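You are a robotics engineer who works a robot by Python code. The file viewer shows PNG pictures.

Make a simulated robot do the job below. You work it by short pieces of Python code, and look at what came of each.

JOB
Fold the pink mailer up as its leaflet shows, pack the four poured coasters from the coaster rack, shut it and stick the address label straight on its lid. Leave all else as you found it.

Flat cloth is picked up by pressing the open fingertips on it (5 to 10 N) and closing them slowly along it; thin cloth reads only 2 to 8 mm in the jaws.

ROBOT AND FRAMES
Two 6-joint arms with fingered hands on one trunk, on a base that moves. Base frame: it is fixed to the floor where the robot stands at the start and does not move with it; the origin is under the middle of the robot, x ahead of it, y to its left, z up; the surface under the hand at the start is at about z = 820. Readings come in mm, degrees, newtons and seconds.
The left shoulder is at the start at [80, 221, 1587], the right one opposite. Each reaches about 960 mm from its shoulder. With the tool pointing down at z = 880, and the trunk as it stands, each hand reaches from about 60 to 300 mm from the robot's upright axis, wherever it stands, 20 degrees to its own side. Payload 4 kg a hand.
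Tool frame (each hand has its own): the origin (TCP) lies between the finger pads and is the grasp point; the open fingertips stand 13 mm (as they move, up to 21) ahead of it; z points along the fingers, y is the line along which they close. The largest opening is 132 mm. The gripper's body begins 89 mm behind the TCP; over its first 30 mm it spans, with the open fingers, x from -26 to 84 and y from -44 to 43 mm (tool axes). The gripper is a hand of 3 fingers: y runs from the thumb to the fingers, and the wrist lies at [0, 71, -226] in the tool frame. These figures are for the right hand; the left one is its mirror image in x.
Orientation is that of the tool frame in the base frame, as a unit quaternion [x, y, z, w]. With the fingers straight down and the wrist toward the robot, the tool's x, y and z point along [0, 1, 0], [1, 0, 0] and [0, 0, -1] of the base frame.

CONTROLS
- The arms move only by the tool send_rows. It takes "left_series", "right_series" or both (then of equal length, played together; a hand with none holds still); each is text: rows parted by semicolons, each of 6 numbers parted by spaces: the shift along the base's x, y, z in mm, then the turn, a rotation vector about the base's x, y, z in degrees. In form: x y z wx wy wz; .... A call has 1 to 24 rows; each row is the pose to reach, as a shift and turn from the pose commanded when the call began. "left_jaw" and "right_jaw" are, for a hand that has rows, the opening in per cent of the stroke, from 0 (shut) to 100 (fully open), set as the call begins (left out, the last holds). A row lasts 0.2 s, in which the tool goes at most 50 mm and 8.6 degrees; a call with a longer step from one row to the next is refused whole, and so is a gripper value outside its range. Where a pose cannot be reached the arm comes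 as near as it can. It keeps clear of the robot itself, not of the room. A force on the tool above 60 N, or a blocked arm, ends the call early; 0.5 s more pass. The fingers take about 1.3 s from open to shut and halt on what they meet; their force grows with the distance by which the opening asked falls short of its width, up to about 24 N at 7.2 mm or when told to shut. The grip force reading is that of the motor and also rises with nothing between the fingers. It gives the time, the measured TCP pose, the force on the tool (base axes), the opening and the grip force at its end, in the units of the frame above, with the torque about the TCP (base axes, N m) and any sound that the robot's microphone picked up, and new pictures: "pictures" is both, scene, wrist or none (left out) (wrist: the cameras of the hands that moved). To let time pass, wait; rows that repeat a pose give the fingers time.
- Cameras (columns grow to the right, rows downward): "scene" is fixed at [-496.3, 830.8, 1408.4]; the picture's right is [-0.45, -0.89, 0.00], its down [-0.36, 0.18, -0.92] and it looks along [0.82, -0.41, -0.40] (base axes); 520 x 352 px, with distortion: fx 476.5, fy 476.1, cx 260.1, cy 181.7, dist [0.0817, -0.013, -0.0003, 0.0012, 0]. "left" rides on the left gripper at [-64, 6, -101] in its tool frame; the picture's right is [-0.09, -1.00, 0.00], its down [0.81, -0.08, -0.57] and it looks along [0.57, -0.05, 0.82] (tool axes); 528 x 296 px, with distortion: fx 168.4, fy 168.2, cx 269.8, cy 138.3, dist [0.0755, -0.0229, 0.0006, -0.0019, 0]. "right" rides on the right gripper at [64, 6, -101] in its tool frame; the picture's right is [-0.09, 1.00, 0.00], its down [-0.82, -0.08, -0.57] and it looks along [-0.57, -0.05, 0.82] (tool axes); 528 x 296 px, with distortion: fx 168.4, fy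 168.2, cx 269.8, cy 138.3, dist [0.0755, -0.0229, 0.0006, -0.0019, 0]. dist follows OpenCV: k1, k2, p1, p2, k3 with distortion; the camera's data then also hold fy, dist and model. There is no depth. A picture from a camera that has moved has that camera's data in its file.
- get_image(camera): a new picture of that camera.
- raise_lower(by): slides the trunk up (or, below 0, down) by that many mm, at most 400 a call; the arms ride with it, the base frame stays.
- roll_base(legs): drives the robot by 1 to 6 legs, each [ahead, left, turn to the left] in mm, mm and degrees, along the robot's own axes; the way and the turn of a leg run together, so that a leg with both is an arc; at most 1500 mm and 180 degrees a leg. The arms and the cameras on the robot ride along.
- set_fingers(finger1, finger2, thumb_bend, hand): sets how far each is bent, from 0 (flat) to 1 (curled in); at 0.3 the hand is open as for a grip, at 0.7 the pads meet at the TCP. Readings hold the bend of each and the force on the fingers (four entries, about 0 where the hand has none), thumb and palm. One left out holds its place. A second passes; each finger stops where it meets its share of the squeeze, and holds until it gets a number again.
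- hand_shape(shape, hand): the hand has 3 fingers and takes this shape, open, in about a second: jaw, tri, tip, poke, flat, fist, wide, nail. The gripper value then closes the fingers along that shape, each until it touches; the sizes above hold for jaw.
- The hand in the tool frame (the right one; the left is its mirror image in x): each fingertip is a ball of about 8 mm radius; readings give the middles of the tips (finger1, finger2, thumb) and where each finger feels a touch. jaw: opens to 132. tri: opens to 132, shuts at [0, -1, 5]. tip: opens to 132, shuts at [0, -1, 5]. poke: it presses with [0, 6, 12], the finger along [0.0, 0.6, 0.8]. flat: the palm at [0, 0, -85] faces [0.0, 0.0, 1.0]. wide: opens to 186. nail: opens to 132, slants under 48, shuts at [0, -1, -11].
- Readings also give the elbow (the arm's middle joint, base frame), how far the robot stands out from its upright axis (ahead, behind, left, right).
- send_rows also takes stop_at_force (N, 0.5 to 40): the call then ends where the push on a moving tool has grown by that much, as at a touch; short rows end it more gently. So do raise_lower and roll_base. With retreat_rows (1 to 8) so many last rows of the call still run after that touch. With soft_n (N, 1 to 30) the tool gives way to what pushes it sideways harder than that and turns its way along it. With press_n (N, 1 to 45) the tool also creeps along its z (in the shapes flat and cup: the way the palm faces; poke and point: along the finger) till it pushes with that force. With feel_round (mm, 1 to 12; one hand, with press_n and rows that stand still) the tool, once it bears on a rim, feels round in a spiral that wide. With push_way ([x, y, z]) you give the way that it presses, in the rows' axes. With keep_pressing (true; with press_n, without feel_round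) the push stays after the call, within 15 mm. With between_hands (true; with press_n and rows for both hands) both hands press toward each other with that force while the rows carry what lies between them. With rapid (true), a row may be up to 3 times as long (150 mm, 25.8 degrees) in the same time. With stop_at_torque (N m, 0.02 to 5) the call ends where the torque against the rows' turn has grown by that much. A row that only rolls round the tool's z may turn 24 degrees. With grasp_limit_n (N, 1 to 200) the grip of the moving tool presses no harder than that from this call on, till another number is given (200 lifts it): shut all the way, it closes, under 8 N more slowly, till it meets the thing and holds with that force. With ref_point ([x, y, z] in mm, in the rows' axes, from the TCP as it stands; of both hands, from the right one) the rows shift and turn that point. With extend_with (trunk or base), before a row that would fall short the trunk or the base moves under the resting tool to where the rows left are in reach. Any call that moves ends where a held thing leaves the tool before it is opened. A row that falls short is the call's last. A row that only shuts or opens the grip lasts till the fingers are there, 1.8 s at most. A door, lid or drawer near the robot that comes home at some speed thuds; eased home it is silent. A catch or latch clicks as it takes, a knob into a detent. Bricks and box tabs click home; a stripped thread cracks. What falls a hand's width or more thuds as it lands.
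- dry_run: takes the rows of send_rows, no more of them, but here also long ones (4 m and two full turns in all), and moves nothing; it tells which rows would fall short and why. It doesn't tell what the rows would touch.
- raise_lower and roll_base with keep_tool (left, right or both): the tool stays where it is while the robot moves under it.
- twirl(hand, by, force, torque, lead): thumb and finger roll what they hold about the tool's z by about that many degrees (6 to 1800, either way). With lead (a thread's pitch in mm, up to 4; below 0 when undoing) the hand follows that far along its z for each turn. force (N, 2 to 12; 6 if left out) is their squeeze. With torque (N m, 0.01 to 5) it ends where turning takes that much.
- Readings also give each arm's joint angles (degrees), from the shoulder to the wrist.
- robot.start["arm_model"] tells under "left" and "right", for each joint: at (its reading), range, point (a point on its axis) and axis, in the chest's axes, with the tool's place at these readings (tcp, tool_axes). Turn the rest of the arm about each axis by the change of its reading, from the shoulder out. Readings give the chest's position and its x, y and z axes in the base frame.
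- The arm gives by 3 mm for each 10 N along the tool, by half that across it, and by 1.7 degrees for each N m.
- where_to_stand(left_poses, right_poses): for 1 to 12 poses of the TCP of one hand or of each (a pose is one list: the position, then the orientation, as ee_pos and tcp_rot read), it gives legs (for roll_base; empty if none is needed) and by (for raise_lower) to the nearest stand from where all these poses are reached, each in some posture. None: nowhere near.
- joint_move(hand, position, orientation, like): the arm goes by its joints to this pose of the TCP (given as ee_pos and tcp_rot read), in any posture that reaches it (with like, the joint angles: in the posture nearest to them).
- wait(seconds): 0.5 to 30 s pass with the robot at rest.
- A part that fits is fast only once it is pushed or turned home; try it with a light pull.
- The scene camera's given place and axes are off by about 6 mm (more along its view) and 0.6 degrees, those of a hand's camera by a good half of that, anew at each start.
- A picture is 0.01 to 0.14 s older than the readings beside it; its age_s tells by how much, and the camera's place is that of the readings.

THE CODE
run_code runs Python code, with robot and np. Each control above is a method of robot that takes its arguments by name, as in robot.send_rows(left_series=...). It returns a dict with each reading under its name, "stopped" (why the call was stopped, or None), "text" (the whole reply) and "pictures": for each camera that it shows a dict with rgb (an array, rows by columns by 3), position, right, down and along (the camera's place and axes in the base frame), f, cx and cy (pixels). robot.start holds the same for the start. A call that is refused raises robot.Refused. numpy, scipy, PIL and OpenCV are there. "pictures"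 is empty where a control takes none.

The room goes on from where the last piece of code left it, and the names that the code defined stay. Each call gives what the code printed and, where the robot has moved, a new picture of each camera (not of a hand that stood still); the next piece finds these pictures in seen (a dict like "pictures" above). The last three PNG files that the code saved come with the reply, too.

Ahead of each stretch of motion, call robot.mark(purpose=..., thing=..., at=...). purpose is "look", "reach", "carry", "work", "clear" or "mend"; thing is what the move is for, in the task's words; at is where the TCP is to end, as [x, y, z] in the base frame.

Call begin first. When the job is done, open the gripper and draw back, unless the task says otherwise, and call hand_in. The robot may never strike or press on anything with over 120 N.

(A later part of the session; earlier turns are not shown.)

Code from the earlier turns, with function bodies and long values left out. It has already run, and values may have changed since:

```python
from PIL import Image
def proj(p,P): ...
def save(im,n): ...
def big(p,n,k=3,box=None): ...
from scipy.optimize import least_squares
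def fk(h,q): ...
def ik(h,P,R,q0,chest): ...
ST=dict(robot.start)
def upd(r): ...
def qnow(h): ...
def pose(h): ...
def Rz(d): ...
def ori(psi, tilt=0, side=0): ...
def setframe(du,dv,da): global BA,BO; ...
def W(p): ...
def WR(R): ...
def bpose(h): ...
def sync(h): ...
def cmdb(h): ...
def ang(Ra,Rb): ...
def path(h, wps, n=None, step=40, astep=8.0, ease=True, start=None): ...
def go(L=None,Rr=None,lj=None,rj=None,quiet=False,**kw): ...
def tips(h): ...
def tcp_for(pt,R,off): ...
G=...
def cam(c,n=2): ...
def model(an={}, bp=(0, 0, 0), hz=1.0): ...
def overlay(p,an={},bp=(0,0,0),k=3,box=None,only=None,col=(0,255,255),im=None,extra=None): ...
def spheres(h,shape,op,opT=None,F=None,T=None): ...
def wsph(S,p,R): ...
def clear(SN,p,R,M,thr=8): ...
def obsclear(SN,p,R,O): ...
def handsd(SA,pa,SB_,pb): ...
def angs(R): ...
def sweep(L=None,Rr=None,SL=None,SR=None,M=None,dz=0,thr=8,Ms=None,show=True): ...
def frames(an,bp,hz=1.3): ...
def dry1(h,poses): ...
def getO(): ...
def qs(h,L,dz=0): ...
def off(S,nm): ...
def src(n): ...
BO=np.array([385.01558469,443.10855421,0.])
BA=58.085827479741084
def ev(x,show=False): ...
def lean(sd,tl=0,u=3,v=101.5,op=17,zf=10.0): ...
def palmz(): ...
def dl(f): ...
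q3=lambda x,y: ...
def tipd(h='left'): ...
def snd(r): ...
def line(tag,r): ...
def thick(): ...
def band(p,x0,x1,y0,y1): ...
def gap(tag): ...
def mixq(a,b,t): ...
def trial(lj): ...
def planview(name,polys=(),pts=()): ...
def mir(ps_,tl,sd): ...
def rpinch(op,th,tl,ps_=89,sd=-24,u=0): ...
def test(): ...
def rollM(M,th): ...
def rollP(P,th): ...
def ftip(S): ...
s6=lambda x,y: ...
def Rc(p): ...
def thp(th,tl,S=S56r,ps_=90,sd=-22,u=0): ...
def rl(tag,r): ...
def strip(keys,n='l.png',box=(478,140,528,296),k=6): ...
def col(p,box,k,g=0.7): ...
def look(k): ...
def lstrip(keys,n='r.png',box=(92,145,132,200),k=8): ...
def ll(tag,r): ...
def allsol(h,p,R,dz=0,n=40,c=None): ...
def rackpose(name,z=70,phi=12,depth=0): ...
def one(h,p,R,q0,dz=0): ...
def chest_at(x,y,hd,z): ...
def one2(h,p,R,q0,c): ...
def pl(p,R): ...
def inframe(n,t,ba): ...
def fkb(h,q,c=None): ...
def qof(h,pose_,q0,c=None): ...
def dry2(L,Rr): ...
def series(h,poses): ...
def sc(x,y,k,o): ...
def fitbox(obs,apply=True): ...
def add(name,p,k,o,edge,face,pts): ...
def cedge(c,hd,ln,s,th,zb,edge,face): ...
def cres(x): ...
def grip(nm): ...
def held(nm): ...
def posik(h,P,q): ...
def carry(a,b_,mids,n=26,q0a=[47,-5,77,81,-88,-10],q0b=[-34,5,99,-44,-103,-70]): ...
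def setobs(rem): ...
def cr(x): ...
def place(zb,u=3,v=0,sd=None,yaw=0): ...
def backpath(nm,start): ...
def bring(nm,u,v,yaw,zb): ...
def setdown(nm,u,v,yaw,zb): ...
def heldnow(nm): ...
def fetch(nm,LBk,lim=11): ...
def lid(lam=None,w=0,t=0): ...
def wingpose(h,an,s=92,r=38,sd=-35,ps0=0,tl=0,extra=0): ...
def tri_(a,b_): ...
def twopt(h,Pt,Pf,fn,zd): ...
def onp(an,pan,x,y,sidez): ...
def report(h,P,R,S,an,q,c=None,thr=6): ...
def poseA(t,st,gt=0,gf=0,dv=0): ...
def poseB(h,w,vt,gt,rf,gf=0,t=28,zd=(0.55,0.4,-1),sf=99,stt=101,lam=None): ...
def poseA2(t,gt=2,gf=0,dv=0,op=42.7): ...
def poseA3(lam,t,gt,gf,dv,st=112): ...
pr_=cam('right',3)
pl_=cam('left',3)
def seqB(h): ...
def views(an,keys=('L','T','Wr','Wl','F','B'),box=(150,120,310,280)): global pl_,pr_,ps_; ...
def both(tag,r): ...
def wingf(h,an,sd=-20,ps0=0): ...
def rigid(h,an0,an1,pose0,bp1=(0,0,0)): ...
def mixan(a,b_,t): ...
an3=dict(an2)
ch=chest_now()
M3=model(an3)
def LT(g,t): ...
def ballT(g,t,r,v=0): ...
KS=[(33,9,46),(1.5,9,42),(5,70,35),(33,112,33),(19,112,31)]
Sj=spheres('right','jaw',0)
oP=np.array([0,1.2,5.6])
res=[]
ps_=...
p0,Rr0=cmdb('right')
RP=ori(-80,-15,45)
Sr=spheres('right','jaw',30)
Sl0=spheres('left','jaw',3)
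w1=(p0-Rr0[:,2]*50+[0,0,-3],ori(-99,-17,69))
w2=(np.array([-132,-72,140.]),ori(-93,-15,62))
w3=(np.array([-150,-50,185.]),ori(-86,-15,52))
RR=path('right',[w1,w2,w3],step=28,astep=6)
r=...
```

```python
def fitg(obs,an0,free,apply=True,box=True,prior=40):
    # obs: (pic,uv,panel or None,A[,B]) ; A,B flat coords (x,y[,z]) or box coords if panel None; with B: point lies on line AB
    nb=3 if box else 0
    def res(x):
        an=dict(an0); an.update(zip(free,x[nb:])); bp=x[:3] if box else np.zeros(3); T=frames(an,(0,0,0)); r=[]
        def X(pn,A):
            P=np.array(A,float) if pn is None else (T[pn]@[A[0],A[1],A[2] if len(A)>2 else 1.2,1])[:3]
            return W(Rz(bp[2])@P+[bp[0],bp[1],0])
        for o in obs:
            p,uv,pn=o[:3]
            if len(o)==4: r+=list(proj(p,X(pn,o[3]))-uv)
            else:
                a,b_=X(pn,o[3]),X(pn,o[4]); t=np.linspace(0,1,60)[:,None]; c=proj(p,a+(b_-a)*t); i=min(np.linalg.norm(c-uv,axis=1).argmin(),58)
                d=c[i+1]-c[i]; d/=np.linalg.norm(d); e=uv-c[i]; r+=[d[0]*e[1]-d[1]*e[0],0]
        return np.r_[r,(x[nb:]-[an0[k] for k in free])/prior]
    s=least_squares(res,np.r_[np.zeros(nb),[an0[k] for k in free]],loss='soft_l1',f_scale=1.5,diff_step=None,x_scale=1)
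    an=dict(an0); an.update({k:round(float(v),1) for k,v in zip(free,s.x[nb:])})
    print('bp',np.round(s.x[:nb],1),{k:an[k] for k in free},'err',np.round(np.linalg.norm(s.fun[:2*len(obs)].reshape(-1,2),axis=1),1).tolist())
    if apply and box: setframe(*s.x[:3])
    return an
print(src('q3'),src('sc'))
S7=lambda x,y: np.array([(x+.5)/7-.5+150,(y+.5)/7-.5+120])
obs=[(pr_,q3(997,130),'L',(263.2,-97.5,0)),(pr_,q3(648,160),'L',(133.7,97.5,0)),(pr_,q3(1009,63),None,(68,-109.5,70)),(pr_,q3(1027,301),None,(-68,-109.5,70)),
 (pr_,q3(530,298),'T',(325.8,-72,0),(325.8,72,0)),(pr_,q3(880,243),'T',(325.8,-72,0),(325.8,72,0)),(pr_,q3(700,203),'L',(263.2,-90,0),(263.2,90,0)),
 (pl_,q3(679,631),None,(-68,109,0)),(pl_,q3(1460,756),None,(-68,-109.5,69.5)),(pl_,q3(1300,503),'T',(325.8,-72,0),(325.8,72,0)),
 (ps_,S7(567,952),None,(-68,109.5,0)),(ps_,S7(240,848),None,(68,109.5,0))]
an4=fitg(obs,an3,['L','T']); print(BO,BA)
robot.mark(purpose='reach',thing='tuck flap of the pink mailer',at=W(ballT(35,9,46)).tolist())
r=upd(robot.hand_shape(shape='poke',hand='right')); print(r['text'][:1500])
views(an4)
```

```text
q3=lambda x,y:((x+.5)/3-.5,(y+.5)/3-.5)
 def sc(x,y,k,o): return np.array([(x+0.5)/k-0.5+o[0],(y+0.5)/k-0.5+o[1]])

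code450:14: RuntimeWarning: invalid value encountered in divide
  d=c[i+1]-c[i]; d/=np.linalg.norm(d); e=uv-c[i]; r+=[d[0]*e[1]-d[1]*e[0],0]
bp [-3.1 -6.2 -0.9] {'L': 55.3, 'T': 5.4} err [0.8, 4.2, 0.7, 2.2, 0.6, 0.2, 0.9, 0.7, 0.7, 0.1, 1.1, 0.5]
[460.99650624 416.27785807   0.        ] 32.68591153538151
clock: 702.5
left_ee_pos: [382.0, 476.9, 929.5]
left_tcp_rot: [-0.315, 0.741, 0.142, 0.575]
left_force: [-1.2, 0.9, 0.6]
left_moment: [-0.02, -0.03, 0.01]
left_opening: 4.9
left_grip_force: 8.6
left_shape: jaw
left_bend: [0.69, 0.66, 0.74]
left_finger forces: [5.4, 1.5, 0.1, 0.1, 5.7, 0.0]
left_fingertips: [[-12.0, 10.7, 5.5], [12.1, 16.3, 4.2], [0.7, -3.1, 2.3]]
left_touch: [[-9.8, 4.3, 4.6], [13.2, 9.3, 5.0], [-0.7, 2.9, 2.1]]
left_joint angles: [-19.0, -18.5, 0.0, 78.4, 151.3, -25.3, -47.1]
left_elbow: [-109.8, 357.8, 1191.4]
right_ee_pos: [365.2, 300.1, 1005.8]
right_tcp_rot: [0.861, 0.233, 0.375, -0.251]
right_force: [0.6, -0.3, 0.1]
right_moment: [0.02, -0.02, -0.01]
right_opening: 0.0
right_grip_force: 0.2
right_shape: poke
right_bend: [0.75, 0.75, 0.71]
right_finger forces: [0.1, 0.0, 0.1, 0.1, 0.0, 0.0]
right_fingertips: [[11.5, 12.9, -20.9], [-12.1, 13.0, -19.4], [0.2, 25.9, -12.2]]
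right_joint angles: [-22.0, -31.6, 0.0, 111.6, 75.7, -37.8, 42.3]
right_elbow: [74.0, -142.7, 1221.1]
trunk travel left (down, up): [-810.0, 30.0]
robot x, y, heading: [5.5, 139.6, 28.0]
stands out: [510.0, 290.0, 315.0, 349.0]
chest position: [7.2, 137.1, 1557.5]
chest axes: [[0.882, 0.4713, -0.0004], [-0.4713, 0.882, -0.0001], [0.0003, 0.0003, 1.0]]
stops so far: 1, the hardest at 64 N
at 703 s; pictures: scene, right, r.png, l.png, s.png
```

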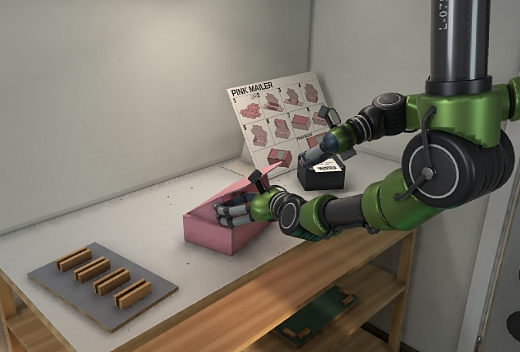

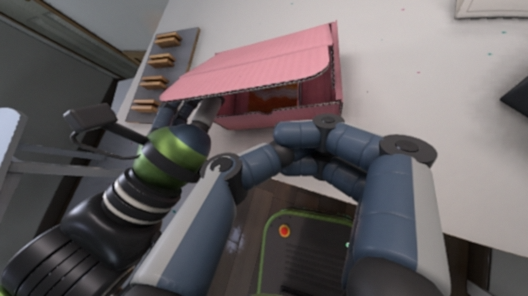

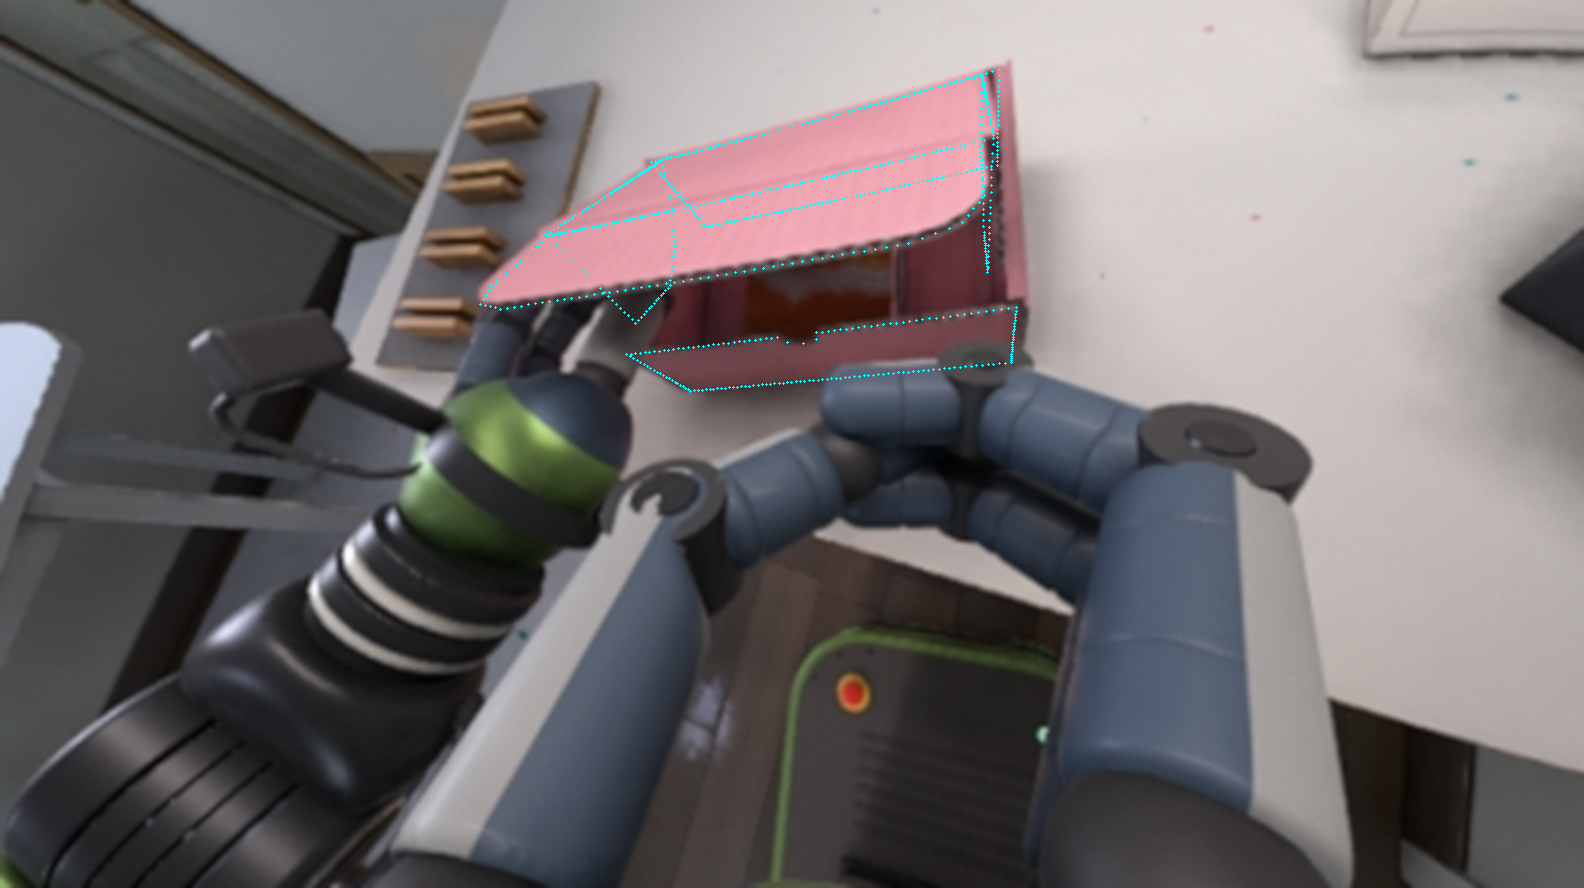

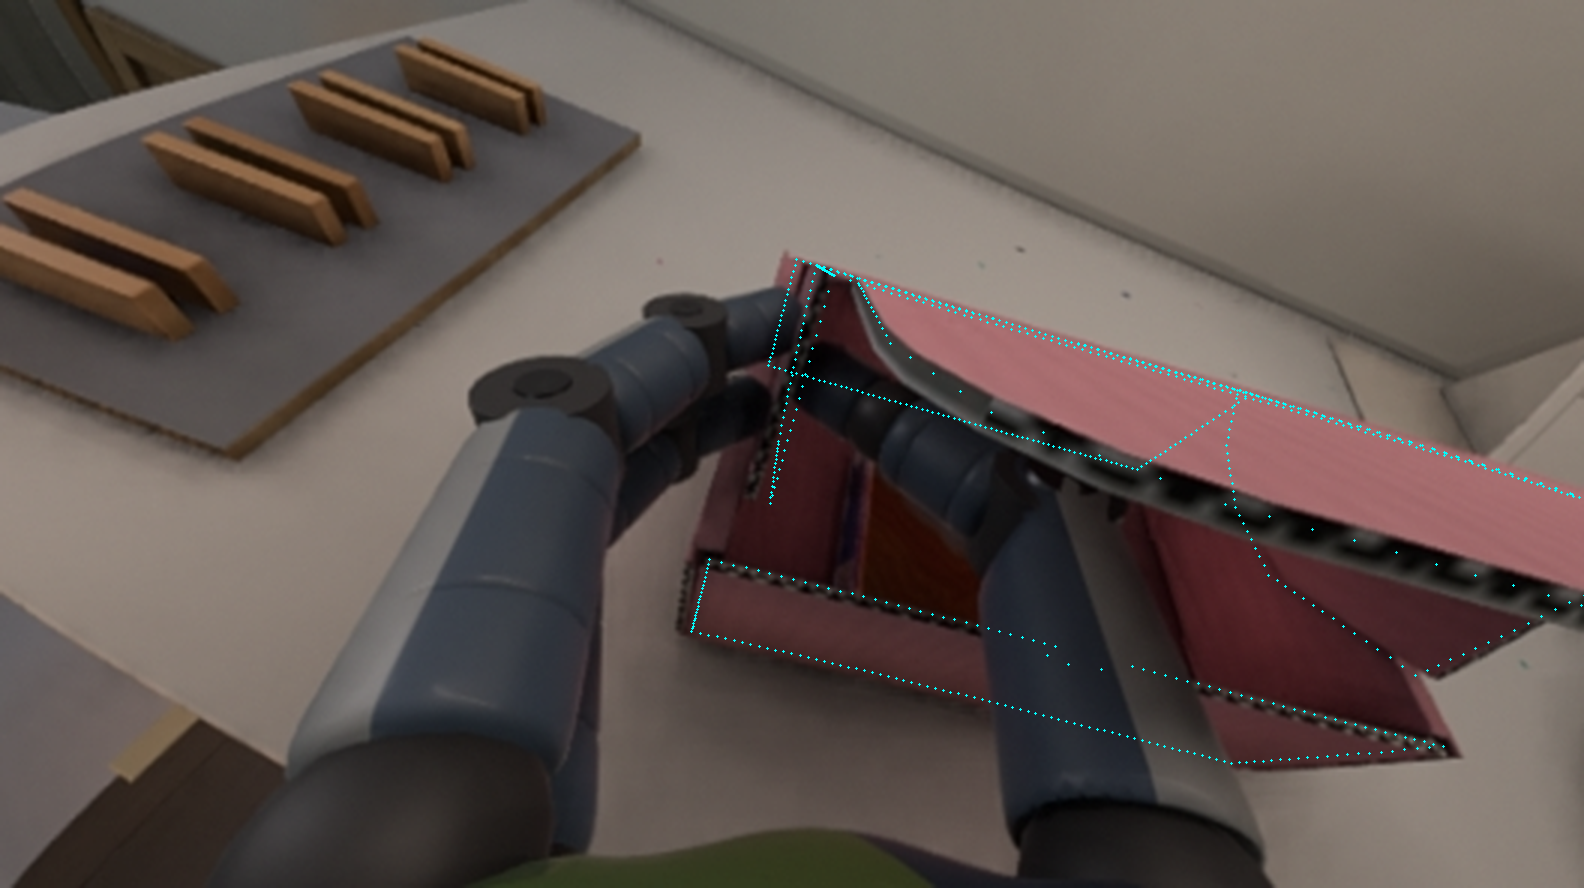

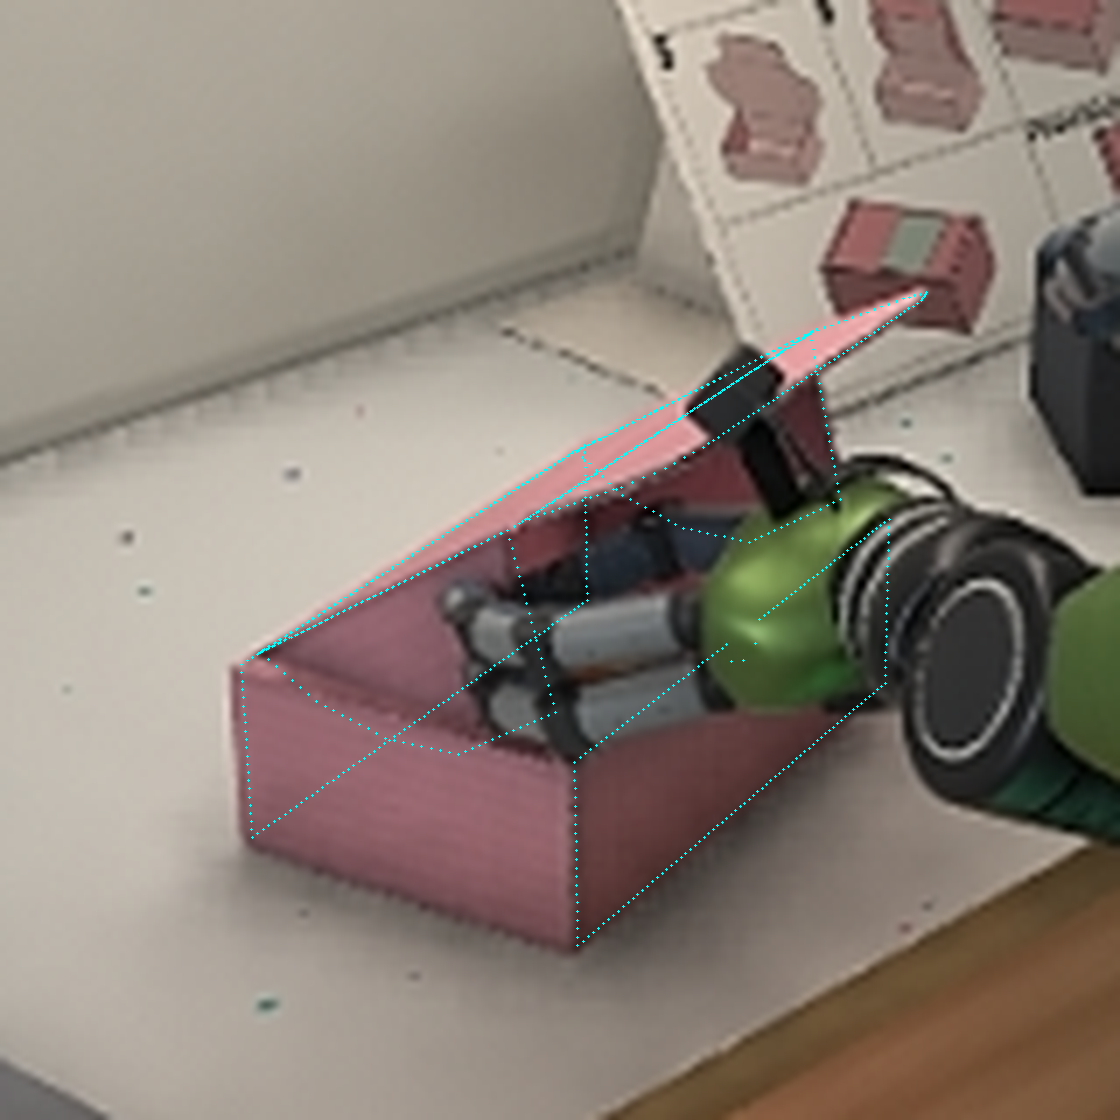

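```python
r=upd(robot.wait(seconds=0.5)); print({k:ST[k] for k in ST if k.startswith('right_') and k[6:] in('fingertips','bend','finger forces','opening','touch')})
save(big(cam('right',2),None,3) if False else np.array(Image.fromarray(cam('right',2)['rgb']).resize((1584,888),Image.LANCZOS)),'r.png')
```

```text
{'right_opening': 0.0, 'right_bend': [0.75, 0.75, 0.75], 'right_finger forces': [0.1, 0.0, 0.1, 0.0, 0.0, 0.1], 'right_fingertips': [[12.5, 13.5, -22.5], [-12.5, 13.1, -22.0], [0.6, 27.4, -13.6]], 'right_touch': [None, [-13.8, 19.3, 5.1], None]}
at 703 s; pictures: scene, r.png
```

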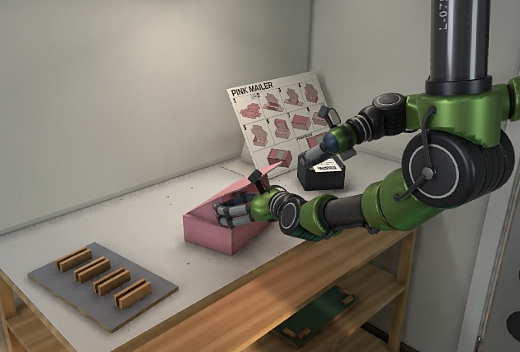

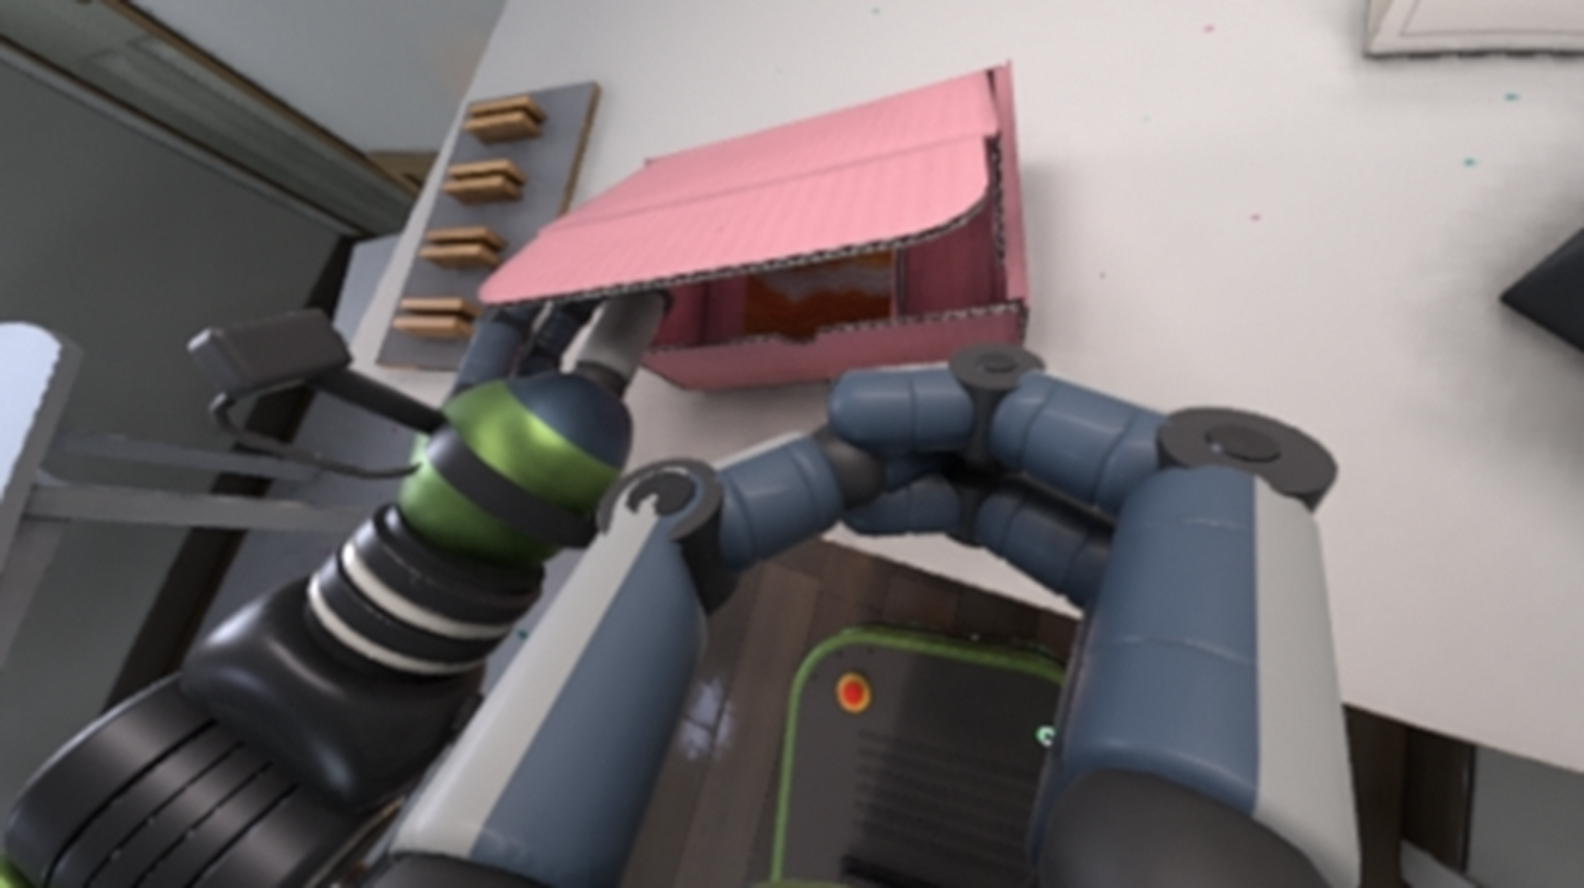

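```python
sync('right')
g0,t0=90-an4['L'],an4['T']
Fp=[(30,-95),(66,-56),(37,-27),(13,-22)]; Tp=[(-30,-95),(-30,-39),(-13,-12),(0,5)]
SPk=spheres('right','jaw',0,F=Fp,T=Tp)
b0=ballT(g0,t0,46); nrm=np.array([np.sin(np.radians(g0-t0)),0,np.cos(np.radians(g0-t0))])
hov=(tcp_for(b0+nrm*18+[-10,0,12],RP,oP),RP)
RR=path('right',[(np.array([-120,-25,203.]),ori(-82,-15,48)),hov],step=30,astep=6)
sweep(None,RR,Sl0,SPk,model(an4),thr=14); print(qs('right',RR))
r=go(None,RR,rj=100,quiet=True); both('hov',r)
print({k:ST[k] for k in ST if k.startswith('right_') and k[6:] in('fingertips','bend','finger forces','opening','touch')})
```

```text
3 rows {'l J5': (13.8, 2)}
  end q {'left': [-18, -18, 78, 150, -25, -46], 'right': [-22, -17, 109, 61, -51, 63]}
[[-22, -27, 113, 67, -44, 54], [-22, -22, 111, 63, -48, 60], [-22, -17, 109, 61, -51, 63]]
hov op 4.0 0.0 L [6.1, 2.0, 7.4] [0.3 1.4 1.2] R [0.0, 0.1, 0.1] [-0.1  0.8 -0.6] None []
{'right_opening': 0.0, 'right_bend': [0.75, 0.75, 0.76], 'right_finger forces': [0.0, 0.1, 0.0, 0.1, 0.1, 0.1], 'right_fingertips': [[12.5, 13.5, -22.5], [-12.5, 13.1, -22.0], [0.6, 27.4, -13.6]], 'right_touch': [None, [-13.8, 19.3, 5.1], None]}
at 704 s; pictures: scene, right
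```

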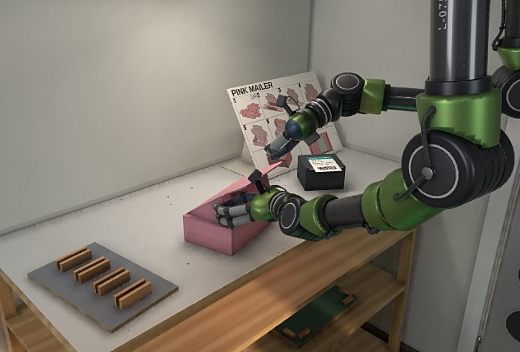

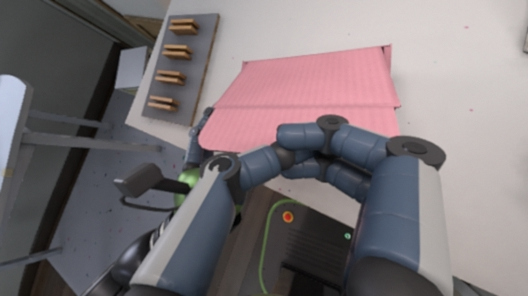

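```python
r=upd(robot.set_fingers(thumb_bend=0.62,hand='right'))
print({k:r[k] for k in r if k.startswith('right_') and k[6:] in('fingertips','bend','finger forces','opening','touch','shape')})
p_=cam('right',2); im=overlay(p_,extra={k:v for k,v in model(an4).items() if k in('L','T')},k=3); save(im,'r.png')
print({k:p_[k] for k in p_ if k not in('rgb',)}.keys())
```

```text
{'right_opening': 3.8, 'right_shape': 'fingers', 'right_bend': [0.76, 0.75, 0.82], 'right_finger forces': [0.0, 0.0, 0.0, 0.1, 0.0, 0.1], 'right_fingertips': [[11.9, 13.6, -23.5], [-12.5, 14.0, -23.8], [-0.1, 27.3, -17.1]]}
dict_keys(['position', 'right', 'down', 'along', 'f', 'cx', 'cy', 'fy', 'dist', 'model', 'age_s'])
at 705 s; pictures: scene, right, r.png
```

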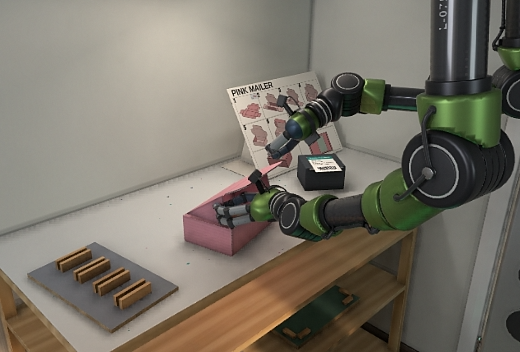

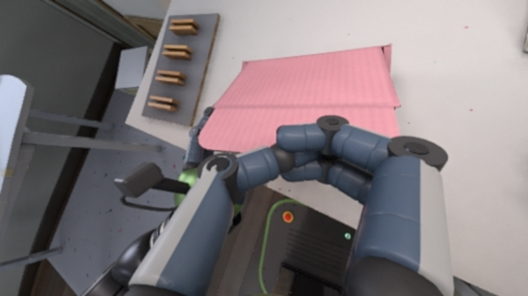

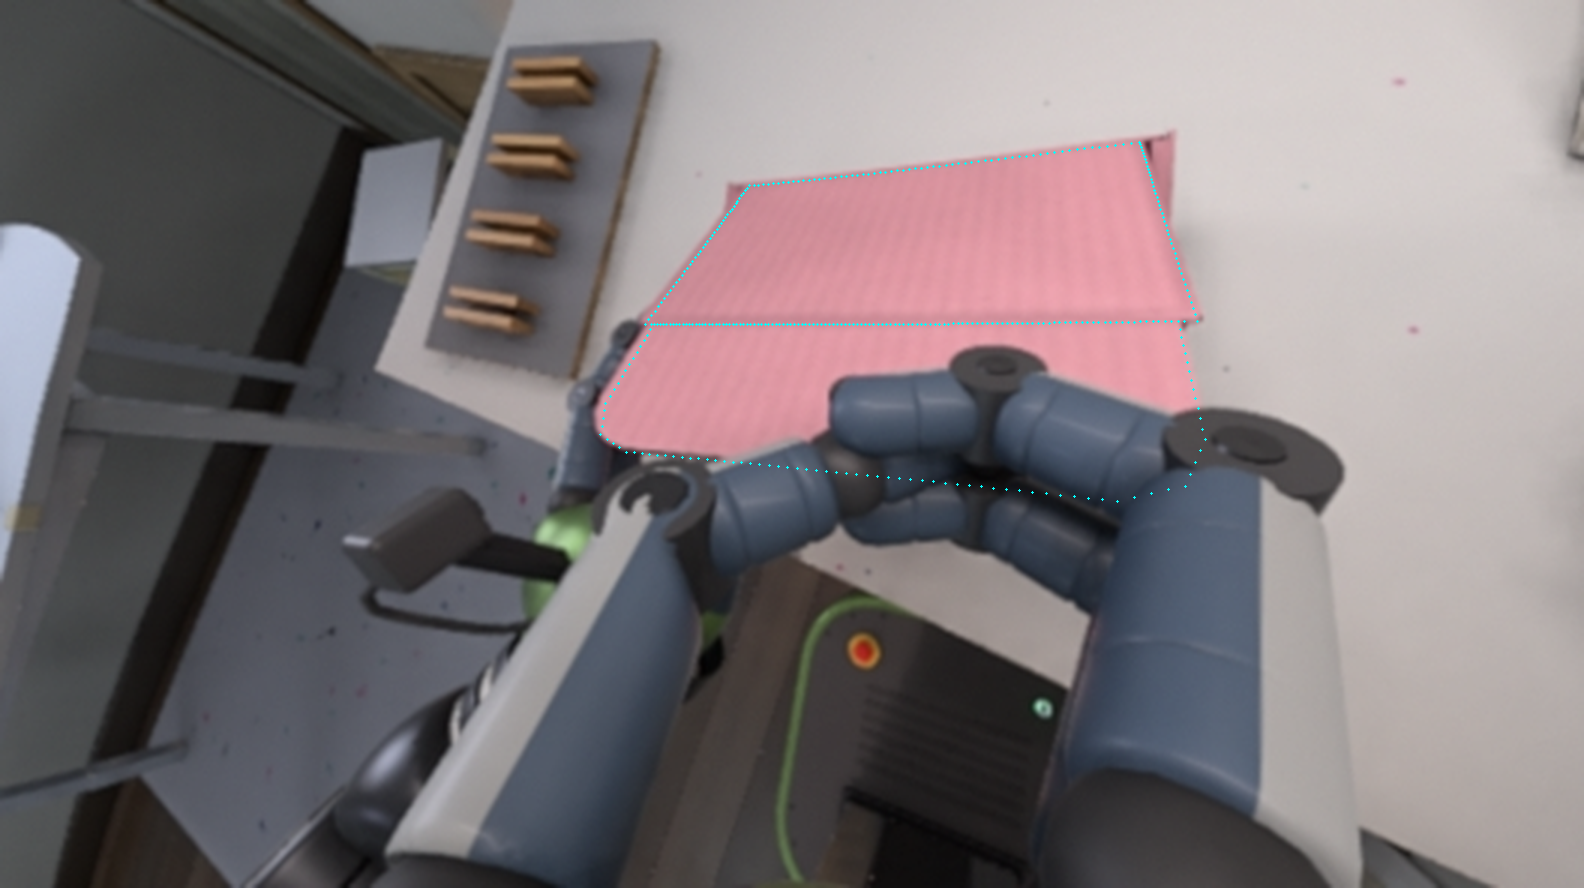

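```python
p,R=bpose('right'); M4=model(an4)
for op in(132,100,60,30,0):
    S=spheres('right','jaw',op); print(op,clear(S,p,R,M4,25),handsd(Sl0,bpose('left'),S,(p,R)))
print(np.round(p,1),angs(R))
```

```text
132 {('f2tip', 'T'): 2.5, ('f23', 'T'): 4.6, ('f22', 'T'): 9.1} (20.9, 'cam', 'thtip')
100 {('f2tip', 'T'): 4.9, ('f23', 'T'): 6.5, ('f22', 'T'): 10.6} (32.9, 'cam', 'thtip')
60 {('f2tip', 'T'): 7.8, ('f23', 'T'): 8.9, ('f22', 'T'): 12.8} (46.4, 'cam', 'th2')
30 {('f2tip', 'T'): 10.0, ('f23', 'T'): 10.8, ('f22', 'T'): 14.6} (53.8, 'cam', 'th1')
0 {('f2tip', 'T'): 12.2, ('f23', 'T'): 13.1, ('f22', 'T'): 16.8} (58.4, 'cam', 'th1')
[-79.7  -0.3 204.9] [-80, -15, 45]
at 705 s; pictures: none, as the robot has not moved
```

```python
robot.mark(purpose='mend',thing='right hand over the tuck flap (thumb caught between its fingers)',at=pose('right')[0].tolist())
r=upd(robot.hand_shape(shape='jaw',hand='right'))
print({k:r[k] for k in r if k.startswith('right_') and k[6:] in('fingertips','bend','finger forces','opening','touch','shape')})
SR=spheres('right','jaw',132); oT=off(SR,'thtip')
for ps_,tl,sd0,sd1 in[(-80,0,35,55),(-75,0,35,55),(-70,0,35,50),(-80,-5,40,55),(-85,-5,35,50)]:
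    print((ps_,tl,sd0,sd1)); q=qnow('right')
    for k,sd in zip([(35,5,46),(1.5,5,42),(5,70,35),(33,112,33),(19,112,31)],[sd0,sd0,sd1,sd1,sd1]):
        R=ori(ps_,tl,sd); q=report('right',tcp_for(ballT(*k),R,oT),R,SR,LT(*k[:2]),q,thr=14)
```

```text
{'right_opening': 130.6, 'right_shape': 'jaw', 'right_bend': [0.33, 0.31, 0.3], 'right_finger forces': [0.0, 0.0, 0.0, 0.0, 0.1, 0.0], 'right_fingertips': [[11.5, 69.3, 7.1], [-11.4, 71.8, 6.2], [0.1, -66.9, 7.1]]}
(-80, 0, 35, 55)
    [-64, -73, 177] [0.56, 0.1, -0.82] [-14, -12, 108, 44, -68, 70] 38 [33, -233] {'thtip-T': 0.4, 'th3-T': 2.6, 'th2-T': 6.5} {}
    [-95, -73, 82] [0.56, 0.1, -0.82] [-16, -15, 95, 50, -56, 58] 51 [18, -238] {'thtip-T': 0.4, 'th3-T': 5.0, 'th2-T': 13.7} {}
    [-76, -73, 54] [0.81, 0.14, -0.57] [-15, -15, 79, 79, -41, 15] 51 [18, -237] {'thtip-F': 9.7, 'th3-F': 13.8, 'thtip-T': 0.2, 'th3-T': 5.3} {}
    [-48, -73, 111] [0.81, 0.14, -0.57] [-14, -15, 90, 68, -45, 29] 51 [17, -236] {'thtip-T': 0.2, 'th3-T': 4.8, 'th2-T': 13.5} {}
    [-54, -73, 81] [0.81, 0.14, -0.57] [-14, -14, 84, 73, -43, 22] 52 [24, -235] {'thtip-F': 5.7, 'th3-F': 6.0, 'th2-F': 11.7, 'thtip-T': 0.1, 'th3-T': 3.9, 'th2-T': 11.2} {}
(-75, 0, 35, 55)
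    [-58, -72, 177] [0.55, 0.15, -0.82] [-12, -10, 107, 46, -73, 65] 40 [46, -228] {'thtip-T': 0.4, 'th3-T': 2.7, 'th2-T': 6.8} {}
    [-88, -72, 82] [0.55, 0.15, -0.82] [-13, -13, 93, 51, -62, 53] 53 [30, -233] {'thtip-T': 0.4, 'th3-T': 5.0, 'th2-T': 13.6} {}
    [-70, -72, 54] [0.79, 0.21, -0.57] [-11, -13, 78, 77, -48, 13] 53 [30, -231] {'thtip-F': 9.7, 'th3-F': 13.6, 'thtip-T': 0.2, 'th3-T': 5.1} {}
    [-42, -72, 111] [0.79, 0.21, -0.57] [-11, -13, 88, 68, -52, 26] 53 [30, -230] {'thtip-T': 0.2, 'th3-T': 4.6, 'th2-T': 12.8} {}
    [-48, -72, 81] [0.79, 0.21, -0.57] [-11, -12, 82, 72, -50, 19] 54 [36, -229] {'thtip-F': 5.7, 'th3-F': 5.8, 'th2-F': 11.3, 'thtip-T': 0.1, 'th3-T': 3.7, 'th2-T': 10.5} {}
(-70, 0, 35, 50)
    [-51, -70, 177] [0.54, 0.2, -0.82] [-11, -8, 105, 48, -78, 61] 36 [60, -225] {'thtip-T': 0.4, 'th3-T': 2.8, 'th2-T': 7.1} {}
    [-82, -70, 82] [0.54, 0.2, -0.82] [-12, -11, 91, 52, -67, 48] 47 [43, -228] {'thtip-T': 0.4, 'th3-T': 5.0, 'th2-T': 13.6} {}
    [-63, -71, 55] [0.72, 0.26, -0.64] [-9, -10, 78, 68, -57, 20] 55 [46, -226] {'thtip-F': 9.7, 'th3-F': 13.0, 'thtip-T': 0.2, 'th3-T': 4.8, 'th2-T': 13.3} {}
    [-35, -71, 111] [0.72, 0.26, -0.64] [-9, -10, 88, 62, -62, 31] 53 [51, -226] {'thtip-T': 0.2, 'th3-T': 4.1, 'th2-T': 11.4} {}
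    [-41, -71, 82] [0.72, 0.26, -0.64] [-9, -9, 82, 65, -59, 26] 55 [55, -225] {'thtip-F': 5.7, 'th3-F': 6.0, 'th2-F': 11.7, 'thtip-T': 0.1, 'th3-T': 3.1, 'th2-T': 8.7} {}
(-80, -5, 40, 55)
    [-64, -73, 170] [0.62, 0.18, -0.76] [-11, -15, 106, 53, -64, 61] 40 [19, -233] {'thtip-T': 0.4, 'th3-T': 2.0, 'th2-T': 4.7} {}
    [-95, -73, 75] [0.62, 0.18, -0.76] [-12, -16, 91, 61, -54, 45] 50 [11, -236] {'thtip-T': 0.4, 'th3-T': 4.5, 'th2-T': 12.3} {}
    [-76, -73, 48] [0.8, 0.19, -0.57] [-12, -14, 76, 85, -45, 10] 52 [25, -233] {'thtip-F': 9.7, 'th3-F': 13.7, 'thtip-T': 0.2, 'th3-T': 5.2} {}
    [-48, -73, 104] [0.8, 0.19, -0.57] [-11, -14, 87, 75, -48, 25] 51 [22, -233] {'thtip-T': 0.2, 'th3-T': 4.7, 'th2-T': 13.3} {}
    [-54, -73, 75] [0.8, 0.19, -0.57] [-12, -13, 80, 80, -46, 18] 53 [30, -231] {'thtip-F': 5.7, 'th3-F': 5.7, 'th2-F': 11.1, 'thtip-T': 0.1, 'th3-T': 3.9, 'th2-T': 11.0} {}
(-85, -5, 35, 50)
    [-70, -74, 171] [0.57, 0.12, -0.82] [-14, -14, 108, 48, -63, 72] 39 [20, -235] {'thtip-T': 0.4, 'th3-T': 2.4, 'th2-T': 5.8} {}
    [-101, -74, 76] [0.57, 0.12, -0.82] [-15, -16, 93, 56, -52, 57] 49 [9, -239] {'thtip-T': 0.4, 'th3-T': 4.8, 'th2-T': 13.2} {}
    [-82, -74, 48] [0.76, 0.12, -0.64] [-16, -15, 80, 79, -39, 24] 50 [16, -239] {'thtip-F': 9.7, 'th3-F': 13.6, 'thtip-T': 0.2, 'th3-T': 5.3} {}
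    [-54, -74, 104] [0.76, 0.12, -0.64] [-15, -15, 91, 68, -43, 38] 50 [16, -237] {'thtip-T': 0.2, 'th3-T': 4.7, 'th2-T': 13.2} {}
    [-60, -74, 75] [0.76, 0.12, -0.64] [-15, -14, 84, 73, -41, 31] 51 [22, -236] {'thtip-F': 5.7, 'th3-F': 6.3, 'th2-F': 12.3, 'thtip-T': 0.1, 'th3-T': 3.8, 'th2-T': 10.7} {}
at 706 s; pictures: scene, right
```

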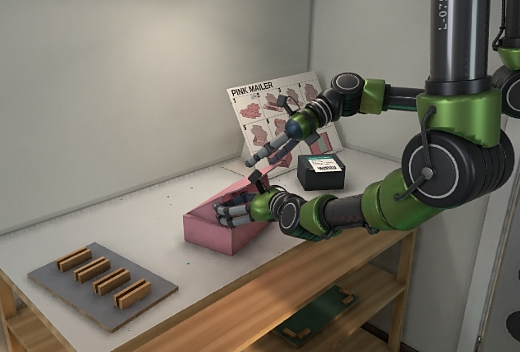

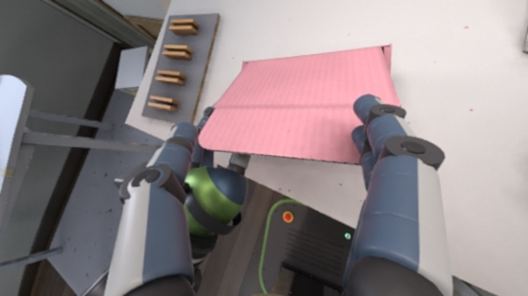

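```python
VT=10; RT=lambda sd: ori(-80,0,sd)
def PT(g,t,r,sd,lift=0):
    th=np.radians(t-g); return (tcp_for(ballT(g,t,r,VT)+lift*np.array([-np.sin(th),0,np.cos(th)]),RT(sd),oT),RT(sd))
sync('right'); c1=PT(g0,t0,46,35,-0.5)
RR=path('right',[(np.array([-73,-45,199.]),ori(-80,-4,38)),PT(g0,t0,46,35,7)],step=25,astep=6)+[c1]
res=sweep(None,RR,Sl0,SR,M4,thr=6)
robot.mark(purpose='reach',thing='tuck flap of the pink mailer',at=W(c1[0]).tolist())
r=go(None,RR,quiet=True); both('touch',r); print(np.round(tips('right'),1),np.round(ballT(g0,t0,46,VT),1))
SLw=spheres('left','wide',136)
for ps_,tl,sd,v,z in[(179,0,56,96,25),(174,0,56,93,25),(174,0,60,93,25),(174,-5,60,93,29),(170,0,60,90,25),(174,0,50,93,25)]:
    R=ori(ps_,tl,sd); P=np.array([0,v,z]); C=wsph(SLw[0],P,R); nm=list(SLw[1])
    print((ps_,tl,sd),[np.round(C[nm.index(k)]).astype(int).tolist() for k in('f1tip','f2tip','thtip')],one('left',P,R,[14,11,47,82,-47,137]))
    for g,t in[(3,60),(5,70),(9,78),(16,88)]:
        Mx=model(LT(g,t)); print('    ',(g,t),{k[0]+'-'+k[1]:v_ for k,v_ in clear(SLw,P,R,{'T':Mx['T'],'Sl':Mx['Sl']},9).items()})
    print('    ',{o:round(d.min()) for o,d in obsclear(SLw,P,R,getO()).items() if d.min()<45})
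```

```text
5 rows {'l J5': (13.7, 4), 'hands cam/thtip': (34.5, 0), 'r thtip-T': (-0.1, 4), 'r th3-T': (2.1, 4)}
  end q {'left': [-18, -18, 78, 150, -25, -46], 'right': [-16, -12, 108, 43, -67, 72]}
touch op 4.0 131.8 L [5.7, 1.9, 6.9] [-0.6  0.4  1.4] R [0.1, 0.1, 0.6] [0.9 0.4 0.8] None []
[[ -37.6 -131.9  177.5]
 [ -58.2 -135.5  164.5]
 [ -75.4   11.3  172.7]] [-75.3  10.  172.9]
(179, 0, 56) [[-76, 100, 13], [-76, 87, 33], [76, 92, 23]] ([14, 13, 41, 86, -48, 131], 39, [193, 249])
     (3, 60) {'f2tip-T': 2.3, 'f23-T': 2.0, 'f22-T': 7.4, 'f23-Sl': -1.4, 'f22-Sl': -9.9, 'f12-Sl': 0.5, 'thtip-Sl': 8.8, 'f13-Sl': -4.3, 'th2-Sl': -8.0, 'f1tip-Sl': 2.0, 'th3-Sl': -2.0, 'f1tip-table': 4.6, 'f13-table': 8.6}
     (5, 70) {'f2tip-T': -2.1, 'f23-T': -1.7, 'f22-T': 6.1, 'f23-Sl': -1.4, 'f22-Sl': -9.9, 'f12-Sl': 0.5, 'thtip-Sl': 8.8, 'f13-Sl': -4.3, 'th2-Sl': -8.0, 'f1tip-Sl': 2.0, 'th3-Sl': -2.0, 'f1tip-table': 4.6, 'f13-table': 8.6}
     (9, 78) {'f2tip-T': -3.2, 'f23-T': -1.0, 'f22-T': 6.0, 'f23-Sl': -1.4, 'f22-Sl': -9.9, 'f12-Sl': 0.5, 'thtip-Sl': 8.8, 'f13-Sl': -4.3, 'th2-Sl': -8.0, 'f1tip-Sl': 2.0, 'th3-Sl': -2.0, 'f1tip-table': 4.6, 'f13-table': 8.6}
     (16, 88) {'f23-T': 5.2, 'f2tip-T': 7.0, 'f23-Sl': -1.4, 'f22-Sl': -9.9, 'f12-Sl': 0.5, 'thtip-Sl': 8.8, 'f13-Sl': -4.3, 'th2-Sl': -8.0, 'f1tip-Sl': 2.0, 'th3-Sl': -2.0, 'f1tip-table': 4.6, 'f13-table': 8.6}
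     {}
(174, 0, 56) [[-75, 104, 13], [-77, 91, 33], [75, 82, 23]] ([14, 17, 35, 86, -52, 127], 32, [219, 255])
     (3, 60) {'f23-T': 2.9, 'f2tip-T': 1.9, 'f23-Sl': -4.6, 'f22-Sl': -10.1, 'th1-Sl': 5.8, 'f12-Sl': 3.3, 'f13-Sl': -5.2, 'th2-Sl': -8.0, 'f1tip-Sl': -0.6, 'th3-Sl': 6.4, 'f1tip-table': 4.6, 'f13-table': 8.6}
     (5, 70) {'f23-T': -0.4, 'f2tip-T': -2.5, 'f23-Sl': -4.6, 'f22-Sl': -10.1, 'th1-Sl': 5.8, 'f12-Sl': 3.3, 'f13-Sl': -5.2, 'th2-Sl': -8.0, 'f1tip-Sl': -0.6, 'th3-Sl': 6.4, 'f1tip-table': 4.6, 'f13-table': 8.6}
     (9, 78) {'f23-T': 1.1, 'f2tip-T': -2.1, 'f23-Sl': -4.6, 'f22-Sl': -10.1, 'th1-Sl': 5.8, 'f12-Sl': 3.3, 'f13-Sl': -5.2, 'th2-Sl': -8.0, 'f1tip-Sl': -0.6, 'th3-Sl': 6.4, 'f1tip-table': 4.6, 'f13-table': 8.6}
     (16, 88) {'f23-T': 7.1, 'f2tip-T': 8.5, 'f23-Sl': -4.6, 'f22-Sl': -10.1, 'th1-Sl': 5.8, 'f12-Sl': 3.3, 'f13-Sl': -5.2, 'th2-Sl': -8.0, 'f1tip-Sl': -0.6, 'th3-Sl': 6.4, 'f1tip-table': 4.6, 'f13-table': 8.6}
     {}
(174, 0, 60) [[-75, 103, 12], [-77, 91, 33], [75, 82, 23]] ([15, 24, 20, 93, -55, 118], 17, [256, 268])
     (3, 60) {'f23-T': 3.2, 'f2tip-T': 1.6, 'f23-Sl': -5.6, 'f22-Sl': -8.7, 'th1-Sl': 7.6, 'f12-Sl': 3.3, 'f13-Sl': -5.3, 'th2-Sl': -8.7, 'f1tip-Sl': -0.1, 'th3-Sl': 6.1, 'f1tip-table': 4.5, 'cam-table': 2.1, 'f13-table': 7.9}
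     (5, 70) {'f23-T': 0.0, 'f2tip-T': -2.7, 'f23-Sl': -5.6, 'f22-Sl': -8.7, 'th1-Sl': 7.6, 'f12-Sl': 3.3, 'f13-Sl': -5.3, 'th2-Sl': -8.7, 'f1tip-Sl': -0.1, 'th3-Sl': 6.1, 'f1tip-table': 4.5, 'cam-table': 2.1, 'f13-table': 7.9}
     (9, 78) {'f23-T': 1.6, 'f2tip-T': -2.1, 'f23-Sl': -5.6, 'f22-Sl': -8.7, 'th1-Sl': 7.6, 'f12-Sl': 3.3, 'f13-Sl': -5.3, 'th2-Sl': -8.7, 'f1tip-Sl': -0.1, 'th3-Sl': 6.1, 'f1tip-table': 4.5, 'cam-table': 2.1, 'f13-table': 7.9}
     (16, 88) {'f23-T': 7.5, 'f2tip-T': 8.0, 'f23-Sl': -5.6, 'f22-Sl': -8.7, 'th1-Sl': 7.6, 'f12-Sl': 3.3, 'f13-Sl': -5.3, 'th2-Sl': -8.7, 'f1tip-Sl': -0.1, 'th3-Sl': 6.1, 'f1tip-table': 4.5, 'cam-table': 2.1, 'f13-table': 7.9}
     {}
(174, -5, 60) [[-74, 103, 10], [-77, 91, 31], [75, 82, 34]] ([15, 21, 25, 96, -56, 115], 22, [238, 264])
     (3, 60) {'f23-T': 3.9, 'f2tip-T': 2.7, 'f23-Sl': -5.1, 'f22-Sl': -8.5, 'th1-Sl': 7.8, 'f12-Sl': 3.2, 'f13-Sl': -6.3, 'th2-Sl': -9.3, 'f1tip-Sl': -1.2, 'th3-Sl': 5.9, 'f1tip-table': 1.9, 'cam-table': 5.6, 'f13-table': 5.6}
     (5, 70) {'f23-T': 0.7, 'f2tip-T': -1.7, 'f23-Sl': -5.1, 'f22-Sl': -8.5, 'th1-Sl': 7.8, 'f12-Sl': 3.2, 'f13-Sl': -6.3, 'th2-Sl': -9.3, 'f1tip-Sl': -1.2, 'th3-Sl': 5.9, 'f1tip-table': 1.9, 'cam-table': 5.6, 'f13-table': 5.6}
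     (9, 78) {'f23-T': 2.6, 'f2tip-T': -1.0, 'f23-Sl': -5.1, 'f22-Sl': -8.5, 'th1-Sl': 7.8, 'f12-Sl': 3.2, 'f13-Sl': -6.3, 'th2-Sl': -9.3, 'f1tip-Sl': -1.2, 'th3-Sl': 5.9, 'f1tip-table': 1.9, 'cam-table': 5.6, 'f13-table': 5.6}
     (16, 88) {'f23-Sl': -5.1, 'f22-Sl': -8.5, 'th1-Sl': 7.8, 'f12-Sl': 3.2, 'f13-Sl': -6.3, 'th2-Sl': -9.3, 'f1tip-Sl': -1.2, 'th3-Sl': 5.9, 'f1tip-table': 1.9, 'cam-table': 5.6, 'f13-table': 5.6}
     {}
(170, 0, 60) [[-74, 105, 12], [-77, 94, 33], [74, 74, 23]] ([15, 28, 13, 92, -57, 115], 'X10', [278, 272])
     (3, 60) {'f23-T': 4.6, 'f2tip-T': 1.7, 'f23-Sl': -7.7, 'f22-Sl': -7.1, 'th1-Sl': 0.2, 'f12-Sl': 4.7, 'f13-Sl': -5.3, 'f2tip-Sl': 7.7, 'th2-Sl': -9.0, 'f1tip-Sl': -1.9, 'f1tip-table': 4.5, 'cam-table': 2.1, 'f13-table': 7.9}
     (5, 70) {'f23-T': 1.7, 'f2tip-T': -1.9, 'f23-Sl': -7.7, 'f22-Sl': -7.1, 'th1-Sl': 0.2, 'f12-Sl': 4.7, 'f13-Sl': -5.3, 'f2tip-Sl': 7.7, 'th2-Sl': -9.0, 'f1tip-Sl': -1.9, 'f1tip-table': 4.5, 'cam-table': 2.1, 'f13-table': 7.9}
     (9, 78) {'f23-T': 3.4, 'f2tip-T': -0.5, 'f23-Sl': -7.7, 'f22-Sl': -7.1, 'th1-Sl': 0.2, 'f12-Sl': 4.7, 'f13-Sl': -5.3, 'f2tip-Sl': 7.7, 'th2-Sl': -9.0, 'f1tip-Sl': -1.9, 'f1tip-table': 4.5, 'cam-table': 2.1, 'f13-table': 7.9}
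     (16, 88) {'f2tip-T': 8.9, 'f23-Sl': -7.7, 'f22-Sl': -7.1, 'th1-Sl': 0.2, 'f12-Sl': 4.7, 'f13-Sl': -5.3, 'f2tip-Sl': 7.7, 'th2-Sl': -9.0, 'f1tip-Sl': -1.9, 'f1tip-table': 4.5, 'cam-table': 2.1, 'f13-table': 7.9}
     {}
(174, 0, 50) [[-75, 105, 13], [-77, 90, 31], [75, 83, 23]] ([12, 12, 46, 77, -47, 135], 37, [191, 244])
     (3, 60) {'f2tip-T': 2.5, 'f23-T': 2.6, 'f22-T': 8.1, 'f23-Sl': -2.9, 'f22-Sl': -10.5, 'th1-Sl': 2.8, 'f12-Sl': 3.0, 'f21-Sl': 8.7, 'f13-Sl': -4.8, 'th2-Sl': -9.2, 'f1tip-Sl': -1.3, 'th3-Sl': 6.9, 'f1tip-table': 5.0}
     (5, 70) {'f2tip-T': -2.1, 'f23-T': -0.9, 'f22-T': 6.9, 'f23-Sl': -2.9, 'f22-Sl': -10.5, 'th1-Sl': 2.8, 'f12-Sl': 3.0, 'f21-Sl': 8.7, 'f13-Sl': -4.8, 'th2-Sl': -9.2, 'f1tip-Sl': -1.3, 'th3-Sl': 6.9, 'f1tip-table': 5.0}
     (9, 78) {'f2tip-T': -2.0, 'f23-T': 0.5, 'f22-T': 6.9, 'f23-Sl': -2.9, 'f22-Sl': -10.5, 'th1-Sl': 2.8, 'f12-Sl': 3.0, 'f21-Sl': 8.7, 'f13-Sl': -4.8, 'th2-Sl': -9.2, 'f1tip-Sl': -1.3, 'th3-Sl': 6.9, 'f1tip-table': 5.0}
     (16, 88) {'f23-T': 6.7, 'f23-Sl': -2.9, 'f22-Sl': -10.5, 'th1-Sl': 2.8, 'f12-Sl': 3.0, 'f21-Sl': 8.7, 'f13-Sl': -4.8, 'th2-Sl': -9.2, 'f1tip-Sl': -1.3, 'th3-Sl': 6.9, 'f1tip-table': 5.0}
     {}
at 708 s; pictures: scene, right
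```

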